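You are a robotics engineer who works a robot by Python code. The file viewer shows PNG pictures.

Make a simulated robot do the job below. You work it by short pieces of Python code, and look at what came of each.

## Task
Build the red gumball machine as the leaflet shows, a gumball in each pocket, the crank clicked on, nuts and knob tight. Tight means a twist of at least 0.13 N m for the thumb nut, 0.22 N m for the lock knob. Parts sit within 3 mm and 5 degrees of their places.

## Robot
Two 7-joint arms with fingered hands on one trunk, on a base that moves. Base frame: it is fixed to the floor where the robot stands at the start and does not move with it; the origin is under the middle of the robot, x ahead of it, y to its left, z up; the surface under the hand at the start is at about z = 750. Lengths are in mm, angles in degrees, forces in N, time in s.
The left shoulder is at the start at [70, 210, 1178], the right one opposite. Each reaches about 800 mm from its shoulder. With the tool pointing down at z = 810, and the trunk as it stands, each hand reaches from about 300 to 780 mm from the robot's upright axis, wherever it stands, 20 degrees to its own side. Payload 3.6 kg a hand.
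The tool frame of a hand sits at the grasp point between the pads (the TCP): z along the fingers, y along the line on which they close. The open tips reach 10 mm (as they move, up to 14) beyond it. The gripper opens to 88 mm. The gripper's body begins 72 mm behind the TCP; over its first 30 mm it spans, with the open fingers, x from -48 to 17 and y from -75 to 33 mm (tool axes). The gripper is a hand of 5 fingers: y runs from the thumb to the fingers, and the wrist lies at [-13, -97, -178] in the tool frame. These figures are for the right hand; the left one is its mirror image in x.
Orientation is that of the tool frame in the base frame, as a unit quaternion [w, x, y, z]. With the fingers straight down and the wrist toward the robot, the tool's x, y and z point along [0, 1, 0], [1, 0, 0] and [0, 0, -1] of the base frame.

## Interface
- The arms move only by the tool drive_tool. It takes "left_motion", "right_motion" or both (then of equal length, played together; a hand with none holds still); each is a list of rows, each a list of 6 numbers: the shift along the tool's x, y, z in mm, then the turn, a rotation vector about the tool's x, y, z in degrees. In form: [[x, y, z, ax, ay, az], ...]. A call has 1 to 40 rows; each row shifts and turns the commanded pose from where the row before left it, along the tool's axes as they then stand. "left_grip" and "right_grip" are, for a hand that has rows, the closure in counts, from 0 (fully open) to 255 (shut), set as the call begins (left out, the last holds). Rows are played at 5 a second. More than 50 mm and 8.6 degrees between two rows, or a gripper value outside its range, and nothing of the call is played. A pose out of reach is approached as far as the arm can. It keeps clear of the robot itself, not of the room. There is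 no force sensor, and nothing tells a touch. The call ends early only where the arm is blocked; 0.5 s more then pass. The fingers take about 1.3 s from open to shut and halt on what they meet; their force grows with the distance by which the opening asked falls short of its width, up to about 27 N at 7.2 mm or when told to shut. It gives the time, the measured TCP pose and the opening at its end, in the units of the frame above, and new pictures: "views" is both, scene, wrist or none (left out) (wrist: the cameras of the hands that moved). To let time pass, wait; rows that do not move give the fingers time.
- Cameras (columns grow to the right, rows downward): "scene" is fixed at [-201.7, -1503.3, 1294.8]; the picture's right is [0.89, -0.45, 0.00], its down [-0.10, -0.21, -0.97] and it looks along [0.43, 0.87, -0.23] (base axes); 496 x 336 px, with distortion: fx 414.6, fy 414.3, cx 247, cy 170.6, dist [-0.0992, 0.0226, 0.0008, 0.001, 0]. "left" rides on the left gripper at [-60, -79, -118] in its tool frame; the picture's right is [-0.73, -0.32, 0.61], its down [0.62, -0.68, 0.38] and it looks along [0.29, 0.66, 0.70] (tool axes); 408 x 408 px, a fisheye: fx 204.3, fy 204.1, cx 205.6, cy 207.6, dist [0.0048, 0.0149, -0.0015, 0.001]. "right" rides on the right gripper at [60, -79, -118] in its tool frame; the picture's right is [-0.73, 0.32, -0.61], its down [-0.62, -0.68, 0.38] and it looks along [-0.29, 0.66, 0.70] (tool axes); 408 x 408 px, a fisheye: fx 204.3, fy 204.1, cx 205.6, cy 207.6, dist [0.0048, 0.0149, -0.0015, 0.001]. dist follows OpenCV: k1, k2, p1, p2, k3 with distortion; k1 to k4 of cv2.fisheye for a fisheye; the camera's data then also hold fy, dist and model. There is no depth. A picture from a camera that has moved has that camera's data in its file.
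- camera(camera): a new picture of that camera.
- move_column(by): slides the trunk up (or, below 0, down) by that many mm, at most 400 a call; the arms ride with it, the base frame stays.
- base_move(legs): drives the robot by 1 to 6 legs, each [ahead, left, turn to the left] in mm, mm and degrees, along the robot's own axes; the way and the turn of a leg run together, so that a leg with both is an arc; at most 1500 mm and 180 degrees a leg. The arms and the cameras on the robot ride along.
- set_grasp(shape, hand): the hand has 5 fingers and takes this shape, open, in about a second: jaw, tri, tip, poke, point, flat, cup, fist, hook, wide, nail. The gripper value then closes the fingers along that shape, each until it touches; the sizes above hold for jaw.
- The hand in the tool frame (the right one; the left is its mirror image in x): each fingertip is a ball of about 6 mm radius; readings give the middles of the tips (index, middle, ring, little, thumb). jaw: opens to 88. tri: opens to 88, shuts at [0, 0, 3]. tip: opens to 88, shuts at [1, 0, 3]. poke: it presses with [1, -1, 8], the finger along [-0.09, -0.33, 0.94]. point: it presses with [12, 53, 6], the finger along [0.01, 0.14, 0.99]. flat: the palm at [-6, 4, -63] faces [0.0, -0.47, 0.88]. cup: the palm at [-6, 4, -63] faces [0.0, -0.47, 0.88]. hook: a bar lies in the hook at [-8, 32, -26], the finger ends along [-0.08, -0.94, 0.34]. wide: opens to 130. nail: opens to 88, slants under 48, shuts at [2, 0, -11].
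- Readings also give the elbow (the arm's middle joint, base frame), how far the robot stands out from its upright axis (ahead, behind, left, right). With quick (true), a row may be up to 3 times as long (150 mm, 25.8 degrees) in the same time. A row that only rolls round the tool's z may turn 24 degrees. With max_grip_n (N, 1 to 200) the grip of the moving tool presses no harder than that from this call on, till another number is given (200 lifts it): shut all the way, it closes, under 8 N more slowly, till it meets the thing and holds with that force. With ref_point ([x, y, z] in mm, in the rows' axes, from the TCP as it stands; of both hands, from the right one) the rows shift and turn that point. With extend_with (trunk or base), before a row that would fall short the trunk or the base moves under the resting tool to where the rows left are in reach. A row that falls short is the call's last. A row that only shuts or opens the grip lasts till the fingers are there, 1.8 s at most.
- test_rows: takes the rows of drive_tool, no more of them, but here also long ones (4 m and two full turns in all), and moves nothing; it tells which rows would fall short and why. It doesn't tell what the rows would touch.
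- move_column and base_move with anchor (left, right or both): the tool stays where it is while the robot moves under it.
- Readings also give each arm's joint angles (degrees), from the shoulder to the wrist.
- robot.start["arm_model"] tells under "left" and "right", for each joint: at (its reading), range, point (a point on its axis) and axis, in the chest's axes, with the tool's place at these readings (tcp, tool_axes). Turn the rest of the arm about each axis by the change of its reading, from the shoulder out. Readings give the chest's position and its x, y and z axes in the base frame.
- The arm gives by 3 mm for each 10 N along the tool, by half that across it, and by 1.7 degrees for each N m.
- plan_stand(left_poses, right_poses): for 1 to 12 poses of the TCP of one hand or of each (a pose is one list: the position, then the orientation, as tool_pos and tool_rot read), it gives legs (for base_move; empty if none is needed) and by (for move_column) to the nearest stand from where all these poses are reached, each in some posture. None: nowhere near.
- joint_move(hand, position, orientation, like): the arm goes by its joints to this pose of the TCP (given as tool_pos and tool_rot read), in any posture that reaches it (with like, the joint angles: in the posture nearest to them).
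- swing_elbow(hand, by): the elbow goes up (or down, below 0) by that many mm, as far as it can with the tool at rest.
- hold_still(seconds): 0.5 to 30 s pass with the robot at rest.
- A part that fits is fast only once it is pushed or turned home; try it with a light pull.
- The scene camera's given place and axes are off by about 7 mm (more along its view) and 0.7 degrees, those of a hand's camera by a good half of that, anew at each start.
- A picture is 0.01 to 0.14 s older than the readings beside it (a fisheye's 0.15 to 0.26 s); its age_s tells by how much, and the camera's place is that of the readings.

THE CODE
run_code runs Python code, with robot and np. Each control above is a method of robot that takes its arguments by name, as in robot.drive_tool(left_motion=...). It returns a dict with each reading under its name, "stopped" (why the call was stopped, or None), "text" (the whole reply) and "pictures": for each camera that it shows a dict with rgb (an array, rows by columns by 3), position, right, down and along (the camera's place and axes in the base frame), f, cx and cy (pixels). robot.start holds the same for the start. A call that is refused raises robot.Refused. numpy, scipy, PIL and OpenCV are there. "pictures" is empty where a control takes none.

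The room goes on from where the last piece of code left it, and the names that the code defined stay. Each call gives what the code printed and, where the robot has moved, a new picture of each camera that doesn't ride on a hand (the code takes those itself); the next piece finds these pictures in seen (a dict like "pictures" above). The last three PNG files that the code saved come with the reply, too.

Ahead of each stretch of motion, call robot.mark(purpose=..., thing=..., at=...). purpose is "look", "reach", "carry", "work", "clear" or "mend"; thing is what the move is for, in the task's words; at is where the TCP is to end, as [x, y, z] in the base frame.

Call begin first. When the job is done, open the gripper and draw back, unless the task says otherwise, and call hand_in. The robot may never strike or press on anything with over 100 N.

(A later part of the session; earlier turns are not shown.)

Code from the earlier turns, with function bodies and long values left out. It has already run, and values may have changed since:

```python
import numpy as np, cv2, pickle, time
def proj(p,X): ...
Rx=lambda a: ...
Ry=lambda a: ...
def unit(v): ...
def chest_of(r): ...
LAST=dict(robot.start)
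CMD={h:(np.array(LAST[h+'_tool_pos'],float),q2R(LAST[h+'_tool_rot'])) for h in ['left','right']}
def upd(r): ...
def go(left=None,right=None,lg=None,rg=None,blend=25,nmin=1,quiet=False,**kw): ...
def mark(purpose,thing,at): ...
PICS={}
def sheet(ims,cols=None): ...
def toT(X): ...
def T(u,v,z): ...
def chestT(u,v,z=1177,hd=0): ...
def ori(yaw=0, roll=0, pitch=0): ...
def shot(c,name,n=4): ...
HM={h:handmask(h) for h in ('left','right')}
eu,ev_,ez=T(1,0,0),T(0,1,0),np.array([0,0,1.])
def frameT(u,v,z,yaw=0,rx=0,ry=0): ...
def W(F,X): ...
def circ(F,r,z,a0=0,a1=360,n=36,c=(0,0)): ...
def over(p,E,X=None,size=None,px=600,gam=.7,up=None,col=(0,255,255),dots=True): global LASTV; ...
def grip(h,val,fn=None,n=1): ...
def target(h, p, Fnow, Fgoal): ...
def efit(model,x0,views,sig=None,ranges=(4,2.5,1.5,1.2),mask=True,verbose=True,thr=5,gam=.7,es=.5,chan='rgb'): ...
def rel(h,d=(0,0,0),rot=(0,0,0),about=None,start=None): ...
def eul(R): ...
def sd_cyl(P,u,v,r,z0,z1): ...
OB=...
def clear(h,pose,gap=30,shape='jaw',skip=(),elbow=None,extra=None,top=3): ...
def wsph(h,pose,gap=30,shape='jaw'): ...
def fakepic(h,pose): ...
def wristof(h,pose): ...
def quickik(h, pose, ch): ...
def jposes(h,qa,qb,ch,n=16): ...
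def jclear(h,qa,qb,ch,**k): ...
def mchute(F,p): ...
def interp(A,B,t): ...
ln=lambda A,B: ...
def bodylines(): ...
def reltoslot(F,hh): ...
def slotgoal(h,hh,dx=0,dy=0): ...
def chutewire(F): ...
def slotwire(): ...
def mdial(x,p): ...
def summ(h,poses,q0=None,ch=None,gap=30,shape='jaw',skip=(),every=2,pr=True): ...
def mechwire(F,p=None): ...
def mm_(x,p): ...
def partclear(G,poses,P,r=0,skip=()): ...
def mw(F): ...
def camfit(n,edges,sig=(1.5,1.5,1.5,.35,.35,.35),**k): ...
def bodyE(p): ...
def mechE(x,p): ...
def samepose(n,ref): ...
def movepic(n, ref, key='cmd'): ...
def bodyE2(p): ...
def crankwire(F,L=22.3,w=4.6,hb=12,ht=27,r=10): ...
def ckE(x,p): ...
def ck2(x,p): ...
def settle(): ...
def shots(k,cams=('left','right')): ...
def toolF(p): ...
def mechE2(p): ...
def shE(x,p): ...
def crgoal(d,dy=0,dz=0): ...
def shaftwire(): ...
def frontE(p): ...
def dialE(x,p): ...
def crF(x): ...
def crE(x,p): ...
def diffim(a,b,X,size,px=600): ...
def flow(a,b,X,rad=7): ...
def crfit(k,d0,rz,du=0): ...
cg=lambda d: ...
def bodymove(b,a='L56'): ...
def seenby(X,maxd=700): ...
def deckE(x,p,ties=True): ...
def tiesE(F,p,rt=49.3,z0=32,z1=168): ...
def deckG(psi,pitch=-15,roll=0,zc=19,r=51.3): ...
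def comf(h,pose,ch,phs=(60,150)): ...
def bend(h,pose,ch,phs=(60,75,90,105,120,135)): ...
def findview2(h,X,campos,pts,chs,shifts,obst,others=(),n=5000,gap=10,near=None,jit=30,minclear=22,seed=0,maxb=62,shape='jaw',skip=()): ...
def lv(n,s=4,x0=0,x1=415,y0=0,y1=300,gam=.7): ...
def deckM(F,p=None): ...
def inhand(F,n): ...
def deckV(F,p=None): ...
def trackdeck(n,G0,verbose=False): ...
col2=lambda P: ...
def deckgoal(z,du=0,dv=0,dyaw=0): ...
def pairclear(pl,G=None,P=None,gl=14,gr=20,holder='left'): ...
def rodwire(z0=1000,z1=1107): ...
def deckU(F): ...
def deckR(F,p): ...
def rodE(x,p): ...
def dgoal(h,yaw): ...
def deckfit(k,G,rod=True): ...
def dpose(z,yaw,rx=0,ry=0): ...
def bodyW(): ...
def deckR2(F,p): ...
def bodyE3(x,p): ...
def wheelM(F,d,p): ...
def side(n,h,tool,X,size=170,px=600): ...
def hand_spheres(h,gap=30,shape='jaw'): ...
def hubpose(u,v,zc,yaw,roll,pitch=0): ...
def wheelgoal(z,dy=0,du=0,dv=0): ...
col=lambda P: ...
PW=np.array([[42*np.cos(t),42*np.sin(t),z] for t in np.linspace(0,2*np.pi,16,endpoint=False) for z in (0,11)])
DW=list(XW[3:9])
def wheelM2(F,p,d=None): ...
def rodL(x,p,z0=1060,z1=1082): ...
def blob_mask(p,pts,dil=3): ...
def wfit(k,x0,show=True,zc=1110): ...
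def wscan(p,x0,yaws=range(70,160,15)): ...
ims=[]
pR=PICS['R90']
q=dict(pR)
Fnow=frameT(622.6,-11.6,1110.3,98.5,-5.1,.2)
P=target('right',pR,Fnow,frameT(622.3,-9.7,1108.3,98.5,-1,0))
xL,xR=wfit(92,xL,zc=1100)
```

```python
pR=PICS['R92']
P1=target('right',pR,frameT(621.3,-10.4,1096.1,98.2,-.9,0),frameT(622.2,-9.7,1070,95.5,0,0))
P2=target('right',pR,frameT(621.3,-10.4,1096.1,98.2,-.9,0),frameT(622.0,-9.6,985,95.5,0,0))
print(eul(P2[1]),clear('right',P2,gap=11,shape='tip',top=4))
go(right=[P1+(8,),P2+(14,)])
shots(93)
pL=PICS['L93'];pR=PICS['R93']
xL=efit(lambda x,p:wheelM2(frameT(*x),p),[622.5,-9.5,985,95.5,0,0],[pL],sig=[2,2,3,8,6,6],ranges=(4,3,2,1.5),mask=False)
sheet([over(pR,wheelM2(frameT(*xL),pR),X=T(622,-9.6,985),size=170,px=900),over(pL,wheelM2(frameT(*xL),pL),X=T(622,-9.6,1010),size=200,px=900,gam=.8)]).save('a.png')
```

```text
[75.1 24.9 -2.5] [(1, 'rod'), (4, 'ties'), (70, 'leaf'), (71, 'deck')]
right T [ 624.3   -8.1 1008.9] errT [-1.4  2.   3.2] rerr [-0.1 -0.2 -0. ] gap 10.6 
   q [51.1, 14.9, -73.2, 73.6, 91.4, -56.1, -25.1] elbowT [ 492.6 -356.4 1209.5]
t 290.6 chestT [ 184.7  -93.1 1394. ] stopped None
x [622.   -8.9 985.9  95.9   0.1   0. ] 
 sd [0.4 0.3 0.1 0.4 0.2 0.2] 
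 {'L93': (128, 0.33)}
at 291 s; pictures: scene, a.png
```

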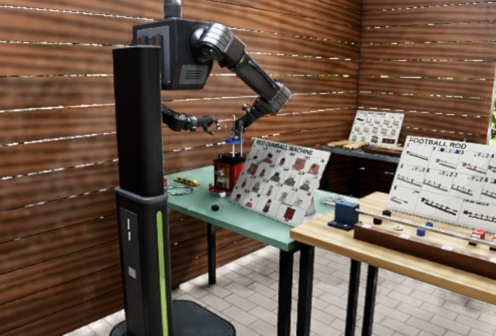

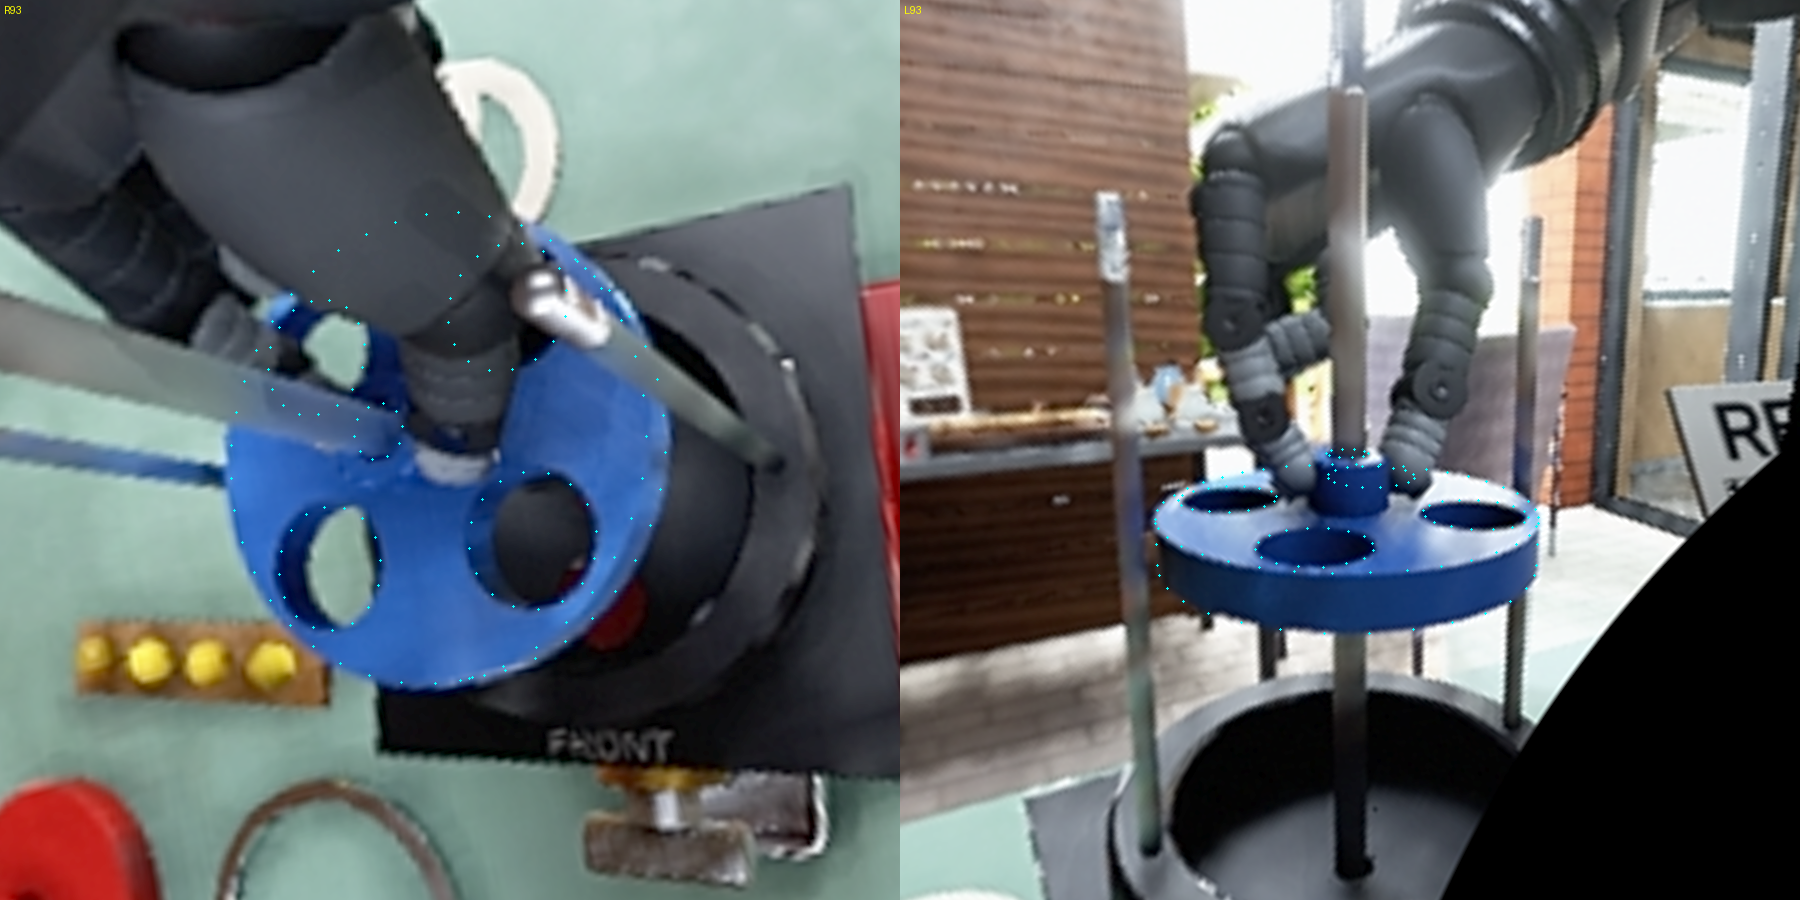

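```python
Fn=frameT(622.0,-9.2,985.9,95.9,0,0)
P2=target('right',pR,Fn,frameT(622.0,-9.6,930,93.0,0,0))
P3=target('right',pR,Fn,frameT(622.0,-9.6,907,93.0,0,0))
print(eul(P3[1]),clear('right',P3,gap=11,shape='tip',top=5),bend('right',P3,chest_of(LAST)))
go(right=[P2+(12,),P3+(7,)])
shots(94)
pL=PICS['L94'];pR=PICS['R94']
def wheelTop(F,p):
    R,h,rp,rr,rh,hh=DW
    return [circ(F,R,h,n=40)]+[circ(F,rp,h,n=16,c=(rr*np.cos(t),rr*np.sin(t))) for t in np.radians([45,135,225,315])]
xR=efit(lambda x,p:wheelTop(frameT(*x),p),[622,-9.6,907,93,0,0],[pR],sig=[2,2,3,8,1,1],ranges=(4,3,2,1.5))
sheet([over(pR,wheelTop(frameT(*xR),pR),X=T(622,-9.6,915),size=170,px=900),over(pL,wheelTop(frameT(*xR),pL),X=T(622,-9.6,980),size=240,px=900,gam=.8)]).save('a.png')
```

```text
[72.2 24.9 -2.5] [(1, 'rod'), (2, 'ties'), (8, 'deck'), (8, 'leaf'), (17, 'body')] (34, 552)
right T [624.7  -8.8 929.6] errT [-1.   1.8  2.8] rerr [-0.1  0.1 -0. ] gap 10.6 
   q [44.3, 9.6, -71.8, 59.1, 91.9, -51.2, -36.7] elbowT [ 474.  -326.8 1180.3]
t 293.3 chestT [ 184.6  -92.9 1394. ] stopped None
x [621.2 -10.4 910.1  93.2   0.1   0.2] 
 sd [0.2 0.8 1.2 0.4 0.8 0.9] 
 {'R94': (39, 0.24)}
at 294 s; pictures: scene, a.png
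```

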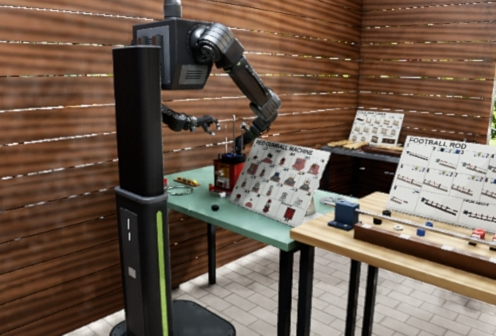

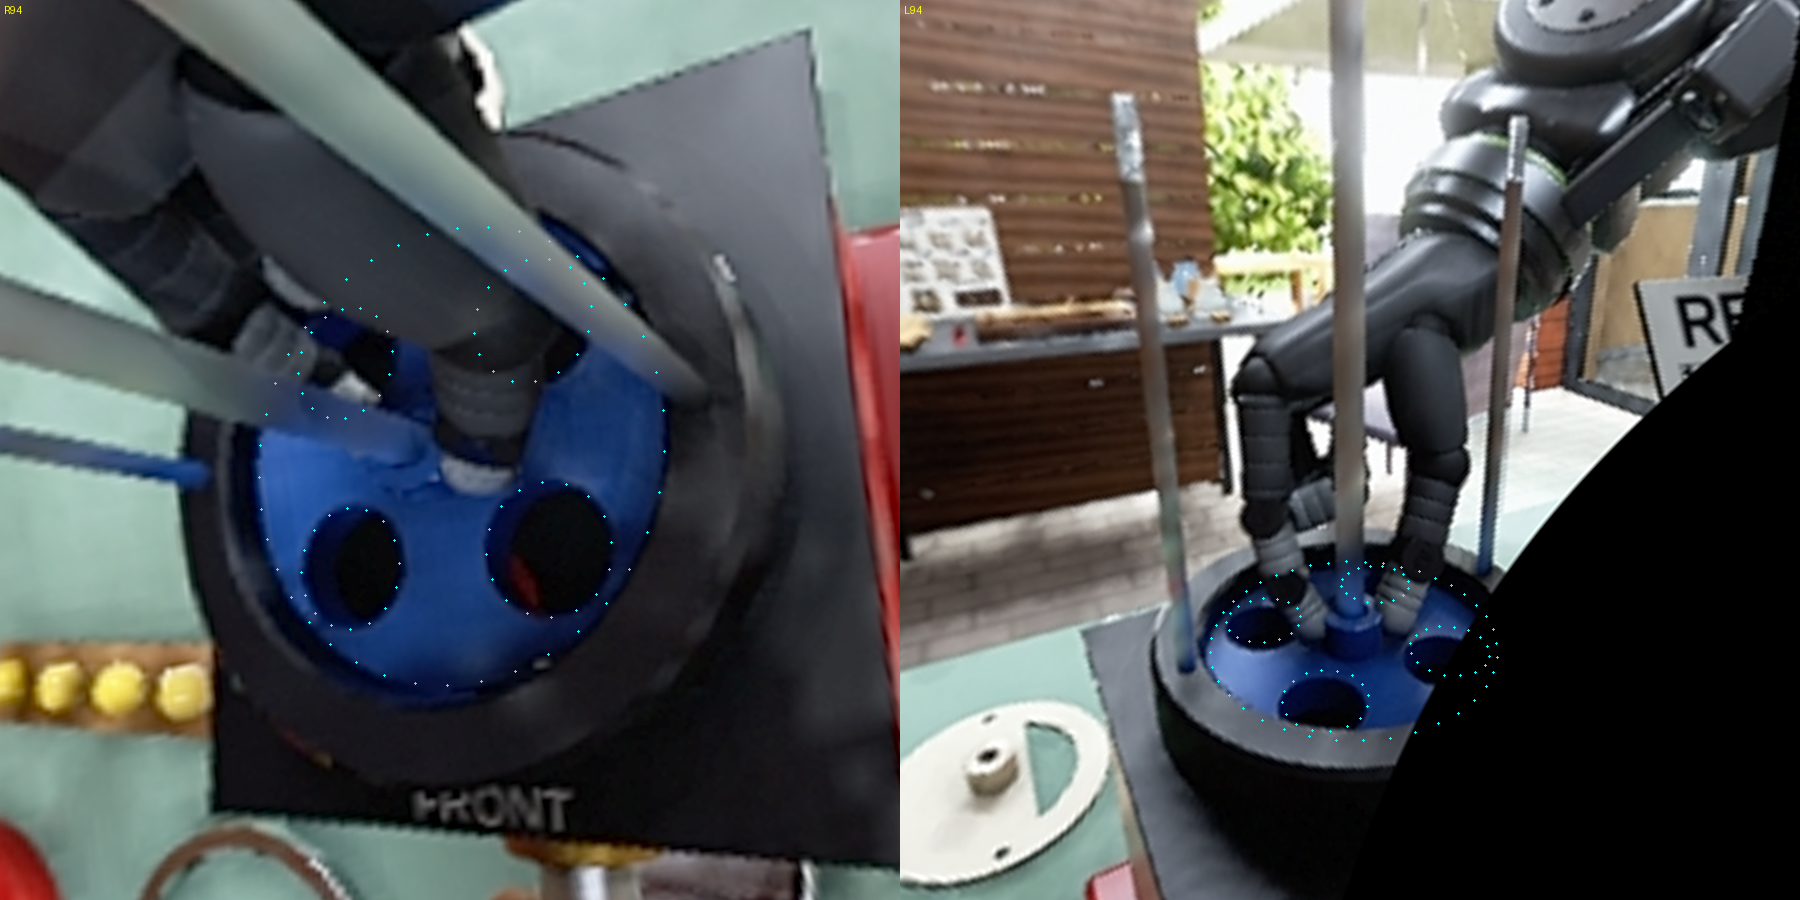

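```python
go(right=[rel('right',(0,0,-3.5),(0,0,-.6),about=T(622,-9.6,907))+(3,)])
mark('clear','wheel',CMD['right'][0]+[0,0,150])
grip('right',178,n=3)
shots(95)
pL=PICS['L95'];pR=PICS['R95']
xR=efit(lambda x,p:wheelTop(frameT(*x),p),[622,-9.6,905,93,0,0],[pR],sig=[2,2,3,8,1,1],ranges=(4,3,2,1.5))
xL=efit(lambda x,p:[e for e in wheelTop(frameT(*x),p)[1:]],[622,-9.6,904,93,0,0],[pL],sig=[1,1,3,8,.5,.5],ranges=(4,3,2,1.5),mask=False)
sheet([over(pR,wheelTop(frameT(*xR),pR),X=T(622,-9.6,915),size=170,px=900),over(pL,wheelTop(frameT(*xL),pL),X=T(622,-9.6,930),size=140,px=900,gam=.8)]).save('a.png')
```

```text
right T [624.8 -10.4 925.7] errT [-0.8  0.4  2.4] rerr [ 0.3 -0.3  0.1] gap 10.6 
   q [43.8, 9.6, -71.6, 59.0, 91.8, -50.5, -37.1] elbowT [ 472.  -330.8 1177.9]
t 294.5 chestT [ 184.9  -92.7 1394. ] stopped None
right gap 29.5 [[0.2, 20.4, 3.3], [-6.7, -3.3, -40.8], [-20.7, -6.2, -47.1], [-30.9, -7.3, -53.1], [-0.3, -20.6, 2.6]] T [625.4 -10.2 926.1] t 296.2 None
x [621.9 -10.7 906.1  92.3  -0.    0. ] 
 sd [0.2 0.8 1.3 0.4 0.8 0.9] 
 {'R95': (40, 0.3)}
x [622.4  -9.  904.8  94.5  -0.1  -0.3] 
 sd [0.8 0.4 0.7 0.4 0.4 0.4] 
 {'L95': (45, 0.34)}
at 297 s; pictures: scene, a.png
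```

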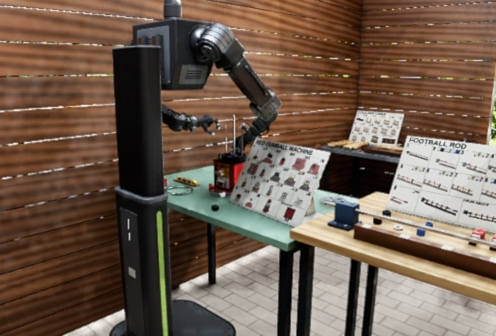

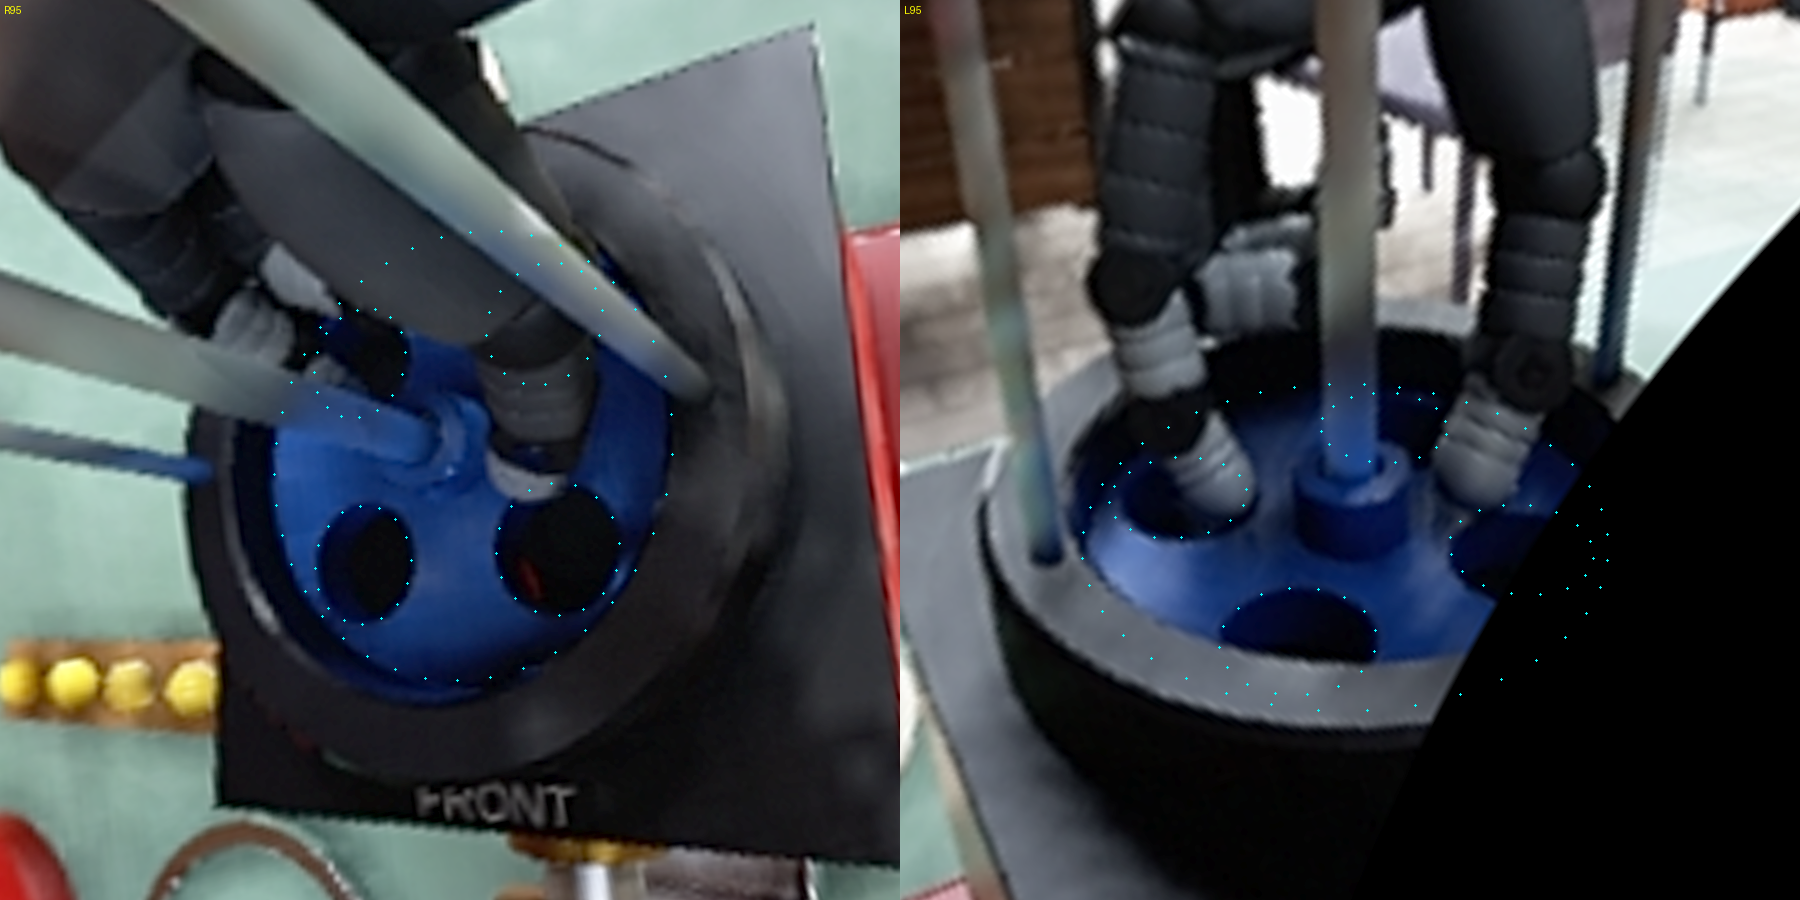

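```python
AX=np.array([621.9,-9.6])
PK={n:AX+28.5*np.array([np.cos(np.radians(a+3)),np.sin(np.radians(a+3))]) for n,a in (('BL',45),('FL',135),('FR',225),('BR',315))}
OB['wheel']=lambda P:sd_cyl(P,621.9,-9.6,42,904,915)
def ballpose(h,X,yaw,roll,pitch):
    R=ori(yaw,0,0)@Rx(pitch)@Ry(roll); return (np.asarray(X)-R@np.array([-.5 if h=='left' else .5,0,3.]),R)
keys=['rod','deck','ties','wheel','leaf','wall','crank','body']
def fastclear(h,poses,gap,shape,keys):
    S=hand_spheres(h,gap,shape); P=np.vstack([S[:,:3]@R.T+p for p,R in poses]); r=np.tile(S[:,3],len(poses))
    return np.stack([(OB[k](P)-r).reshape(len(poses),-1).min(1) for k in keys],1)
import itertools
cand=list(itertools.product(range(-180,180,6),range(-48,49,6),range(-24,25,8)))
RES={}
for h in ('left','right'):
  for n,c in PK.items():
    poses=[ballpose(h,T(c[0],c[1],925),*a) for a in cand]
    C=fastclear(h,poses,24,'tip',keys); C2=C.copy(); C2[:,3]+=6; C2[:,1]+=3
    m=C2.min(1); idx=np.argsort(-m); out=[]
    for i in idx[:2500]:
        if m[i]<1: break
        b=[bend(h,poses[i],chestT(184.5,-93,z,0)) for z in (1200,1300)]
        if min(b)[0]<70: out.append((round(m[i],1),cand[i],keys[int(C2[i].argmin())],b))
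        if len(out)>=8: break
    print(h,n,c); 
    for o in out: print('   ',o)
```

```text
left BL [641.   11.6]
    (np.float64(3.8), (-54, -18, 8), 'deck', [(33, 412), (26, 446)])
    (np.float64(3.6), (-48, -30, 0), 'deck', [(30, 420), (27, 460)])
    (np.float64(3.6), (-54, -24, 0), 'deck', [(31, 418), (27, 455)])
    (np.float64(3.5), (-54, -30, 0), 'deck', [(36, 434), (34, 472)])
    (np.float64(3.5), (-54, -18, 16), 'deck', [(41, 426), (34, 457)])
    (np.float64(3.5), (-60, -18, 24), 'wheel', [(52, 448), (45, 477)])
    (np.float64(3.4), (-60, -24, 24), 'deck', [(55, 462), (49, 491)])
    (np.float64(3.4), (-54, -18, 24), 'deck', [(50, 442), (43, 471)])
left FL [600.7   9.5]
    (np.float64(2.9), (-114, 30, 0), 'deck', [(17, 335), (11, 380)])
    (np.float64(2.6), (-114, 30, 8), 'deck', [(17, 322), (9, 365)])
    (np.float64(2.5), (-114, 24, 24), 'wheel', [(34, 317), (28, 356)])
    (np.float64(2.5), (-108, 24, 24), 'wheel', [(35, 314), (30, 353)])
    (np.float64(2.4), (-114, 30, 16), 'deck', [(22, 311), (16, 354)])
    (np.float64(2.4), (-108, 30, 16), 'deck', [(24, 304), (19, 348)])
    (np.float64(2.3), (-114, 24, 16), 'rod', [(27, 325), (20, 364)])
    (np.float64(2.3), (-108, 36, 16), 'deck', [(22, 292), (19, 340)])
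left FR [602.8 -30.8]
    (np.float64(3.4), (126, -12, 24), 'wheel', [(76, 381), (68, 413)])
    (np.float64(3.4), (120, -12, 24), 'wheel', [(76, 375), (68, 408)])
    (np.float64(3.3), (90, -12, 24), 'deck', [(72, 351), (65, 385)])
    (np.float64(3.3), (114, -12, 24), 'deck', [(75, 370), (68, 403)])
    (np.float64(3.3), (102, -12, 24), 'deck', [(74, 360), (67, 393)])
    (np.float64(3.3), (108, -12, 24), 'deck', [(74, 365), (67, 398)])
    (np.float64(3.3), (96, -12, 24), 'deck', [(73, 355), (66, 389)])
    (np.float64(3.2), (84, -18, 24), 'deck', [(71, 333), (65, 371)])
left BR [643.1 -28.7]
    (np.float64(4.3), (-114, -6, -16), 'ties', [(66, 496), (66, 531)])
    (np.float64(3.2), (-108, 0, -16), 'deck', [(53, 465), (52, 502)])
    (np.float64(3.2), (-114, 0, -16), 'ties', [(59, 479), (59, 514)])
    (np.float64(3.2), (-108, -6, -16), 'deck', [(60, 483), (60, 519)])
    (np.float64(3.1), (-108, -12, -16), 'deck', [(67, 501), (67, 537)])
    (np.float64(3.1), (-114, 0, -24), 'wheel', [(65, 492), (66, 531)])
    (np.float64(3.1), (-108, 0, -24), 'wheel', [(58, 477), (59, 517)])
    (np.float64(3.1), (-102, 0, -24), 'rod', [(51, 462), (52, 503)])
right BL [641.   11.6]
    (np.float64(3.5), (120, 6, -16), 'ties', [(67, 545), (69, 577)])
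    (np.float64(3.1), (114, 12, -16), 'deck', [(68, 550), (72, 583)])
    (np.float64(2.6), (114, 12, -8), 'deck', [(66, 546), (67, 575)])
    (np.float64(2.5), (126, 0, -16), 'ties', [(65, 541), (68, 573)])
    (np.float64(2.3), (114, 6, -16), 'leaf', [(59, 531), (61, 564)])
    (np.float64(2.2), (114, 12, 0), 'ties', [(65, 544), (64, 571)])
    (np.float64(2.2), (90, 12, -24), 'leaf', [(38, 491), (42, 531)])
    (np.float64(1.9), (108, 12, -16), 'deck', [(60, 536), (63, 569)])
right FL [600.7   9.5]
    (np.float64(3.3), (-90, 12, 24), 'deck', [(77, 451), (69, 478)])
    (np.float64(3.3), (-84, 12, 24), 'deck', [(75, 446), (68, 474)])
    (np.float64(3.2), (-72, 18, 24), 'deck', [(72, 424), (65, 454)])
    (np.float64(3.2), (-78, 18, 24), 'deck', [(74, 430), (67, 460)])
    (np.float64(3.2), (-84, 18, 24), 'deck', [(76, 436), (68, 465)])
    (np.float64(2.8), (-78, 12, 24), 'ties', [(74, 442), (66, 469)])
    (np.float64(2.7), (66, -30, -24), 'deck', [(56, 338), (41, 396)])
    (np.float64(2.6), (72, -30, -24), 'deck', [(49, 338), (34, 396)])
right FR [602.8 -30.8]
    (np.float64(2.9), (120, -30, 0), 'deck', [(11, 379), (4, 420)])
    (np.float64(2.6), (120, -30, 8), 'deck', [(17, 374), (10, 412)])
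    (np.float64(2.5), (120, -24, 24), 'wheel', [(37, 388), (30, 421)])
    (np.float64(2.5), (114, -24, 24), 'wheel', [(39, 388), (32, 420)])
    (np.float64(2.4), (120, -30, 16), 'deck', [(25, 372), (19, 408)])
    (np.float64(2.4), (114, -30, 16), 'deck', [(28, 368), (23, 405)])
    (np.float64(2.3), (120, -30, 24), 'wheel', [(34, 373), (28, 408)])
    (np.float64(2.3), (114, -30, 24), 'wheel', [(37, 372), (31, 407)])
right BR [643.1 -28.7]
    (np.float64(3.8), (60, 18, 8), 'deck', [(32, 460), (26, 490)])
    (np.float64(3.5), (60, 18, 16), 'deck', [(42, 479), (36, 506)])
    (np.float64(3.5), (66, 18, 24), 'wheel', [(55, 507), (49, 532)])
    (np.float64(3.4), (66, 24, 24), 'deck', [(57, 516), (52, 542)])
    (np.float64(3.4), (60, 18, 24), 'deck', [(52, 500), (46, 525)])
    (np.float64(3.4), (60, 12, 24), 'wheel', [(52, 491), (44, 516)])
    (np.float64(3.4), (66, 12, 24), 'wheel', [(53, 497), (46, 522)])
    (np.float64(3.3), (84, 12, 24), 'deck', [(59, 512), (53, 536)])
at 297 s; pictures: none, as the robot has not moved
```

```python
h='left'
cand=list(itertools.product(range(-150,31,10),range(-54,55,6),range(-32,33,8)))
ch=chestT(184.5,-93,1220,0)
for zb in (925,932):
  for n,c in PK.items():
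    poses=[ballpose(h,T(c[0],c[1],zb),*a) for a in cand]
    C=fastclear(h,poses,24,'tip',keys); C2=C.copy(); C2[:,3]+=8; C2[:,1]+=3
    m=C2.min(1); best={}
    for i in np.argsort(-m):
        if m[i]<1.5: break
        y=cand[i][0]
        if y in best: continue
        b=bend(h,poses[i],ch)
        if b[0]<68 and 270<b[1]<580: best[y]=(round(float(m[i]),1),cand[i][1:],keys[int(C2[i].argmin())],b[0])
    print(zb,n); 
    for y in sorted(best): print('   ',y,best[y])
```

```text
925 BL
    -100 (3.2, (-18, 24), 'deck', 66)
    -90 (3.3, (-12, 24), 'deck', 58)
    -80 (3.3, (-12, 24), 'deck', 54)
    -70 (3.3, (-12, 24), 'deck', 51)
    -60 (3.6, (-12, 24), 'deck', 49)
    -50 (3.6, (-30, 0), 'deck', 31)
    -40 (2.6, (-42, 0), 'ties', 32)
    0 (1.6, (-42, -24), 'ties', 18)
    10 (1.9, (-54, -16), 'deck', 16)
925 FL
    -120 (2.1, (30, -8), 'deck', 28)
    -110 (3.6, (24, 24), 'deck', 33)
    -100 (2.5, (30, 24), 'deck', 36)
    -70 (3.4, (42, 24), 'rod', 63)
925 FR
    -120 (2.1, (48, -24), 'deck', 29)
    -110 (2.1, (48, -24), 'deck', 17)
    -100 (2.3, (42, -24), 'deck', 6)
    -90 (2.5, (36, -24), 'deck', 5)
    -80 (2.5, (36, -24), 'deck', 19)
    -70 (2.6, (30, -24), 'deck', 28)
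    -60 (2.7, (30, -24), 'deck', 40)
    -50 (1.7, (30, -8), 'ties', 67)
925 BR
    -120 (3.0, (0, -16), 'ties', 65)
    -110 (4.4, (0, -24), 'deck', 60)
    -100 (3.7, (-12, -24), 'deck', 63)
    -90 (3.9, (-24, -24), 'deck', 67)
    -80 (4.0, (-30, -24), 'deck', 63)
    -70 (4.1, (-36, -24), 'deck', 58)
    -60 (4.1, (-42, -24), 'deck', 54)
    -50 (2.1, (-42, -32), 'rod', 45)
932 BL
    -100 (5.3, (-18, 24), 'rod', 67)
    -90 (8.1, (-18, 24), 'rod', 63)
    -80 (10.3, (-12, 24), 'deck', 55)
    -70 (10.3, (-12, 24), 'deck', 52)
    -60 (6.5, (-12, 24), 'deck', 49)
    -50 (5.3, (-30, 8), 'deck', 37)
    -40 (4.1, (-42, 8), 'ties', 35)
    -30 (2.6, (-36, 16), 'ties', 30)
    0 (2.2, (-42, -32), 'ties', 11)
    10 (3.4, (-54, -24), 'ties', 12)
932 FL
    -140 (3.2, (48, 8), 'deck', 27)
    -130 (4.8, (36, 8), 'deck', 22)
    -120 (5.5, (30, 8), 'deck', 19)
    -110 (5.6, (18, 32), 'deck', 45)
    -100 (7.1, (36, 24), 'deck', 37)
    -90 (8.2, (42, 16), 'deck', 41)
    -80 (7.0, (42, 16), 'rod', 51)
    -70 (4.4, (42, 32), 'deck', 67)
932 FR
    -120 (3.2, (54, -32), 'rod', 35)
    -110 (4.2, (54, -24), 'rod', 15)
    -100 (6.5, (48, -24), 'rod', 5)
    -90 (9.0, (42, -24), 'rod', 10)
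    -80 (8.3, (42, -24), 'deck', 22)
    -70 (5.8, (36, -16), 'deck', 43)
    -60 (5.9, (30, -16), 'deck', 52)
    -50 (3.5, (36, -16), 'ties', 66)
    -40 (2.5, (30, -24), 'deck', 67)
932 BR
    -120 (3.0, (0, -16), 'ties', 65)
    -110 (8.8, (0, -32), 'deck', 66)
    -100 (10.0, (-12, -24), 'ties', 63)
    -90 (10.9, (-24, -24), 'deck', 67)
    -80 (9.4, (-24, -32), 'rod', 59)
    -70 (7.0, (-30, -32), 'rod', 54)
    -60 (5.0, (-42, -32), 'deck', 57)
    -50 (3.6, (-54, -32), 'rod', 60)
at 297 s; pictures: none, as the robot has not moved
```

```python
cand=list(itertools.product(range(-120,-49,10),range(-54,55,6),range(-32,33,8)))
for zb in (929,):
  for n,c in PK.items():
    poses=[ballpose(h,T(c[0],c[1],zb),*a) for a in cand]
    C=fastclear(h,poses,24,'tri',keys); C2=C.copy(); C2[:,3]+=6; C2[:,1]+=3
    m=C2.min(1); best={}
    for i in np.argsort(-m):
        if m[i]<0: break
        y=cand[i][0]
        if y in best: continue
        b=bend(h,poses[i],ch)
        if b[0]<70 and 270<b[1]<580: best[y]=(cand[i][1:],dict(zip(keys[:4],C[i,:4].round(1).tolist())),b)
    print(zb,n); 
    for y in sorted(best): print('   ',y,best[y])
# balls seen in recent pictures
def sphsil(C,r,p,n=16):
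    d=unit(C-p['position']); D=np.linalg.norm(C-p['position']); a=unit(np.cross(d,ez)); b=np.cross(d,a); rr=r*np.sqrt(1-(r/D)**2); c=C-d*r*r/D
    t=np.linspace(0,2*np.pi,n+1); return c+rr*(np.cos(t)[:,None]*a+np.sin(t)[:,None]*b)
print(seenby(T(559,240,768),300))
```

```text
929 BL
    -100 ((-18, 24), {'rod': 0.9, 'deck': 4.2, 'ties': 8.6, 'wheel': -1.1}, (66, 480))
    -90 ((-24, 24), {'rod': 3.6, 'deck': 2.6, 'ties': 13.6, 'wheel': -1.8}, (68, 492))
    -80 ((-12, 24), {'rod': 6.0, 'deck': 3.7, 'ties': 11.0, 'wheel': -0.4}, (55, 452))
    -70 ((-6, 24), {'rod': 3.9, 'deck': 0.5, 'ties': 5.1, 'wheel': 0.4}, (49, 430))
    -60 ((-24, -16), {'rod': 12.5, 'deck': -0.5, 'ties': 4.6, 'wheel': 3.2}, (33, 430))
    -50 ((-42, -8), {'rod': 17.1, 'deck': 0.4, 'ties': 4.2, 'wheel': 5.4}, (43, 458))
929 FL
    -120 ((36, -8), {'rod': 9.0, 'deck': 1.2, 'ties': 4.9, 'wheel': 6.1}, (24, 360))
    -110 ((36, -16), {'rod': 7.3, 'deck': -0.8, 'ties': 5.4, 'wheel': 3.6}, (21, 353))
    -100 ((30, 24), {'rod': 5.3, 'deck': 0.9, 'ties': 12.6, 'wheel': -2.0}, (36, 301))
    -90 ((36, 16), {'rod': 5.0, 'deck': 2.2, 'ties': 14.1, 'wheel': -0.4}, (37, 284))
    -80 ((42, 16), {'rod': 2.4, 'deck': 1.9, 'ties': 16.8, 'wheel': -0.9}, (51, 272))
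    -70 ((48, 24), {'rod': 0.2, 'deck': -2.9, 'ties': 16.0, 'wheel': -3.6}, (68, 281))
929 FR
    -120 ((54, -32), {'rod': 3.2, 'deck': 1.5, 'ties': 18.7, 'wheel': -1.2}, (35, 391))
    -110 ((48, -24), {'rod': 4.1, 'deck': -0.3, 'ties': 16.5, 'wheel': 1.1}, (17, 352))
    -100 ((42, -24), {'rod': 5.4, 'deck': 0.2, 'ties': 13.8, 'wheel': 1.2}, (5, 333))
    -90 ((36, -32), {'rod': 3.8, 'deck': 1.3, 'ties': 12.8, 'wheel': -1.1}, (6, 332))
    -80 ((36, -32), {'rod': 4.5, 'deck': 1.3, 'ties': 12.3, 'wheel': -1.1}, (9, 311))
    -70 ((30, -24), {'rod': 4.7, 'deck': 1.3, 'ties': 7.6, 'wheel': 1.2}, (29, 289))
    -60 ((30, -24), {'rod': 3.7, 'deck': 0.2, 'ties': 6.8, 'wheel': 1.2}, (41, 278))
    -50 ((24, -16), {'rod': 2.2, 'deck': -0.5, 'ties': 2.6, 'wheel': 3.6}, (60, 275))
929 BR
    -120 ((0, -16), {'rod': 5.9, 'deck': 2.1, 'ties': 3.9, 'wheel': 3.5}, (65, 496))
    -110 ((-6, -24), {'rod': 13.3, 'deck': 3.7, 'ties': 6.3, 'wheel': 1.0}, (67, 504))
    -100 ((-6, -24), {'rod': 10.1, 'deck': 3.7, 'ties': 6.5, 'wheel': 1.0}, (56, 480))
    -90 ((-6, -24), {'rod': 6.7, 'deck': 3.7, 'ties': 7.9, 'wheel': 1.0}, (44, 455))
    -80 ((-12, -24), {'rod': 8.8, 'deck': 3.0, 'ties': 9.8, 'wheel': 1.0}, (39, 447))
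    -70 ((-18, -24), {'rod': 6.0, 'deck': 2.3, 'ties': 8.0, 'wheel': 0.9}, (35, 439))
    -60 ((-36, -32), {'rod': 5.0, 'deck': 2.7, 'ties': 11.2, 'wheel': -1.6}, (49, 473))
    -50 ((-48, -32), {'rod': 3.2, 'deck': 1.6, 'ties': 10.4, 'wheel': -1.8}, (52, 482))
[(202, 'L68'), (219, 'L69'), (226, 'L76_0'), (234, 'L70'), (242, 'L41'), (282, 'L10'), (282, 'R23'), (284, 'L22'), (289, 'L14')]
['L68', 'L69', 'L76_0', 'L70', 'L41', 'L10', 'R23', 'L22', 'L14']
at 297 s; pictures: none, as the robot has not moved
```

```python
cand=list(itertools.product(range(-110,-49,5),range(-48,49,6),range(-28,29,4)))
chs=[chestT(184.5,-93,z,0) for z in (1394,1320)]
PL={}
for n,c in PK.items():
    poses=[ballpose('left',T(c[0],c[1],932),*a) for a in cand]
    C=fastclear('left',poses,24,'tri',keys); C2=C.copy(); C2[:,3]+=5; C2[:,1]+=2
    m=C2.min(1); out=[]
    for i in np.argsort(-m)[:300]:
        b=[bend('left',poses[i],c_) for c_ in chs]
        if b[1][0]<62 and 280<b[1][1]<575: out.append((m[i]-.03*abs(cand[i][0]+70)-.02*b[1][0],i,b))
    out.sort(key=lambda o:-o[0]); print(n)
    for s,i,b in out[:4]: print('   ',cand[i],dict(zip(keys[:4],C[i,:4].round(1).tolist())),b,toT(wristof('left',poses[i])).round())
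    PL[n]=cand[out[0][1]]
for v in (201.5,321.5):
    for y in (-70,-50,-30):
        P=ballpose('left',T(559,v,768),y,0,0); print(v,y,[bend('left',P,c_) for c_ in chs],toT(wristof('left',P)).round())
```

```text
BL
    (-80, -12, 12) {'rod': 6.0, 'deck': 3.7, 'ties': 11.4, 'wheel': 6.2} [(38, 508), (40, 473)] [ 680.   78. 1122.]
    (-80, -12, 16) {'rod': 6.0, 'deck': 3.7, 'ties': 10.5, 'wheel': 5.0} [(39, 510), (42, 475)] [ 683.   65. 1126.]
    (-80, -12, 20) {'rod': 6.0, 'deck': 3.7, 'ties': 10.6, 'wheel': 3.8} [(42, 512), (45, 478)] [ 685.   51. 1129.]
    (-80, -12, 24) {'rod': 6.0, 'deck': 3.7, 'ties': 13.5, 'wheel': 2.6} [(44, 515), (48, 481)] [ 688.   38. 1130.]
FL
    (-90, 48, 12) {'rod': 6.2, 'deck': 3.7, 'ties': 14.1, 'wheel': 2.7} [(28, 387), (37, 330)] [ 475.   77. 1080.]
    (-90, 42, 12) {'rod': 5.6, 'deck': 3.9, 'ties': 14.0, 'wheel': 3.2} [(30, 386), (37, 331)] [ 489.   74. 1092.]
    (-90, 42, 16) {'rod': 5.6, 'deck': 3.9, 'ties': 14.2, 'wheel': 2.1} [(35, 384), (41, 330)] [ 489.   63. 1096.]
    (-90, 36, 12) {'rod': 5.0, 'deck': 4.0, 'ties': 13.9, 'wheel': 3.8} [(29, 388), (33, 336)] [ 505.   72. 1103.]
code147:8: RuntimeWarning: invalid value encountered in arccos
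  best=min(best,np.degrees(np.arccos(unit(Wp-E)@hx)))
FR
    (-75, 36, -28) {'rod': 6.6, 'deck': 4.5, 'ties': 10.4, 'wheel': 3.0} [(8, 431), (6, 369)] [ 470.   97. 1022.]
    (-80, 36, -28) {'rod': 6.5, 'deck': 5.0, 'ties': 11.4, 'wheel': 3.0} [(10, 436), (4, 375)] [ 481.  108. 1022.]
    (-80, 42, -28) {'rod': 10.9, 'deck': 4.5, 'ties': 12.0, 'wheel': 3.0} [(12, 438), (4, 375)] [ 467.  100. 1013.]
    (-85, 42, -28) {'rod': 10.5, 'deck': 4.5, 'ties': 12.3, 'wheel': 3.0} [(15, 443), (5, 381)] [ 479.  112. 1013.]
BR
    (-80, -12, -24) {'rod': 8.8, 'deck': 6.0, 'ties': 9.8, 'wheel': 4.0} [(48, 536), (42, 493)] [ 665.  137. 1052.]
    (-75, -18, -28) {'rod': 7.8, 'deck': 6.4, 'ties': 11.9, 'wheel': 2.8} [(54, 549), (47, 504)] [ 667.  148. 1035.]
    (-80, -12, -28) {'rod': 9.0, 'deck': 7.1, 'ties': 9.8, 'wheel': 2.8} [(52, 543), (45, 498)] [ 664.  145. 1040.]
    (-85, -12, -24) {'rod': 10.3, 'deck': 6.0, 'ties': 10.0, 'wheel': 4.0} [(54, 547), (48, 505)] [ 679.  134. 1052.]
201.5 -70 [(35, 559), (28, 502)] [538. 297. 949.]
201.5 -50 [(19, 539), (11, 480)] [507. 284. 949.]
201.5 -30 [(4, 521), (7, 459)] [482. 261. 949.]
321.5 -70 [(199, 608), (50, 556)] [538. 417. 949.]
321.5 -50 [(45, 588), (34, 534)] [507. 404. 949.]
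321.5 -30 [(26, 566), (17, 510)] [482. 381. 949.]
at 297 s; pictures: none, as the robot has not moved
```

```python
PL={'BL':(-80,-12,12),'FL':(-90,36,12),'FR':(-80,38,-24),'BR':(-80,-12,-24)}
PP={n:ballpose('left',T(*PK[n],932),*PL[n]) for n in PK}
oth=[wsph('left',(P[0]+[0,0,dz]+T(du,0,0),P[1]),24,'tri') for P in PP.values() for dz,du in ((0,0),(30,-35),(30,35))]
oth+=[wsph('left',hubpose(622,-9.6,z,y,r),20,'tri') for z,y,r in ((1130,10,-10),(1080,10,-10),(1080,-40,-15),(1080,-85,-26),(945,-85,-26))]
pts=np.array([T(622,-10,1125),T(622,-10,1060),T(620,40,1062),T(624,-59,1062),T(622,-10,926),T(600,10,920),T(602,-30,920),T(641,-29,920)])
ch=chest_of(LAST)
for cp in ((490,-110,1040),(470,-60,1040),(520,-150,1050)):
    print(cp); VV=findview2('right',T(622,-10,1010),T(*cp),pts,[ch],[np.zeros(3)],[lambda P:sd_cyl(P,622,-9.6,62,900,1140)],oth,n=5000,gap=28,jit=30,shape='tip',minclear=20,maxb=66)
    if cp[0]==490: V0=VV
    if cp[0]==470: V1=VV
    if cp[0]==520: V2=VV
```

```text
(490, -110, 1040)
140 tcp [500. -57. 966.] eul [-56.  53.  44.] (28, 'other') cam [ 449. -119. 1099.] px [127. 133.] [(367, array([67., 55., 43.]))]
(470, -60, 1040)
(520, -150, 1050)
78 tcp [ 660.  -96. 1049.] eul [ 49.   3. -51.] (20, 'obst') cam [ 522. -165. 1064.] px [ 92. 213.] [(425, array([54., 32., 13.]))]
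79 tcp [ 694. -106. 1015.] eul [ 49. -20. -33.] (20, 'leaf') cam [ 551. -155. 1046.] px [124. 109.] [(426, array([42., 26., 14.]))]
83 tcp [ 666.  -91. 1051.] eul [ 45.  19. -58.] (22, 'leaf') cam [ 524. -150. 1066.] px [ 80. 252.] [(441, array([65., 44., 24.]))]
84 tcp [ 664. -112. 1046.] eul [ 49. -15. -48.] (21, 'leaf') cam [ 523. -177. 1050.] px [102. 166.] [(413, array([52., 30.,  8.]))]
88 tcp [ 691. -129. 1031.] eul [ 37. -33. -36.] (24, 'leaf') cam [ 537. -146. 1039.] px [128.  76.] [(401, array([64., 50., 34.]))]
at 297 s; pictures: none, as the robot has not moved
```

```python
VV=findview2('right',T(622,-10,1010),T(520,-150,1070),pts,[ch],[np.zeros(3)],[lambda P:sd_cyl(P,622,-9.6,62,900,1140)],oth,n=14000,gap=28,jit=26,shape='tip',minclear=28,maxb=66,seed=3)
VR=VV[0]
print(proj(fakepic('right',VR),pts).round())
# ball positions from stored pictures
BL_=[(559.4,201.5),(559.7,242),(559,281.5),(558,321.5)]
ims=[over(n,[sphsil(T(u,v,768),10,PICS[n]) for u,v in BL_],X=T(559,260,765),size=200,px=600) for n in ('L68','L69','L70','L41','R93','R95')]
sheet(ims,3).save('a.png')
```

```text
71 tcp [ 676. -114. 1056.] eul [ 42.  -4. -43.] (35, 'leaf') cam [ 531. -161. 1083.] px [ 69. 182.] [(400, array([51., 31., 11.]))]
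77 tcp [ 662. -131. 1059.] eul [ 38. -21. -40.] (33, 'leaf') cam [ 511. -161. 1073.] px [ 89. 137.] [(369, array([61., 44., 26.]))]
77 tcp [ 658. -124. 1060.] eul [ 38. -12. -44.] (30, 'leaf') cam [ 508. -159. 1075.] px [ 80. 166.] [(376, array([61., 41., 21.]))]
78 tcp [ 677. -161. 1038.] eul [ 44. -36. -12.] (32, 'leaf') cam [ 528. -157. 1082.] px [151.  52.] [(369, array([60., 58., 54.]))]
78 tcp [ 682. -104. 1056.] eul [ 39.  13. -45.] (37, 'leaf') cam [ 540. -150. 1095.] px [ 56. 231.] [(413, array([53., 33., 12.]))]
[[162.  82.]
 [106. 137.]
 [ 92. 114.]
 [132. 167.]
 [ 31. 243.]
 [  9. 228.]
 [ 14. 259.]
 [ 47. 263.]]
at 297 s; pictures: a.png
```

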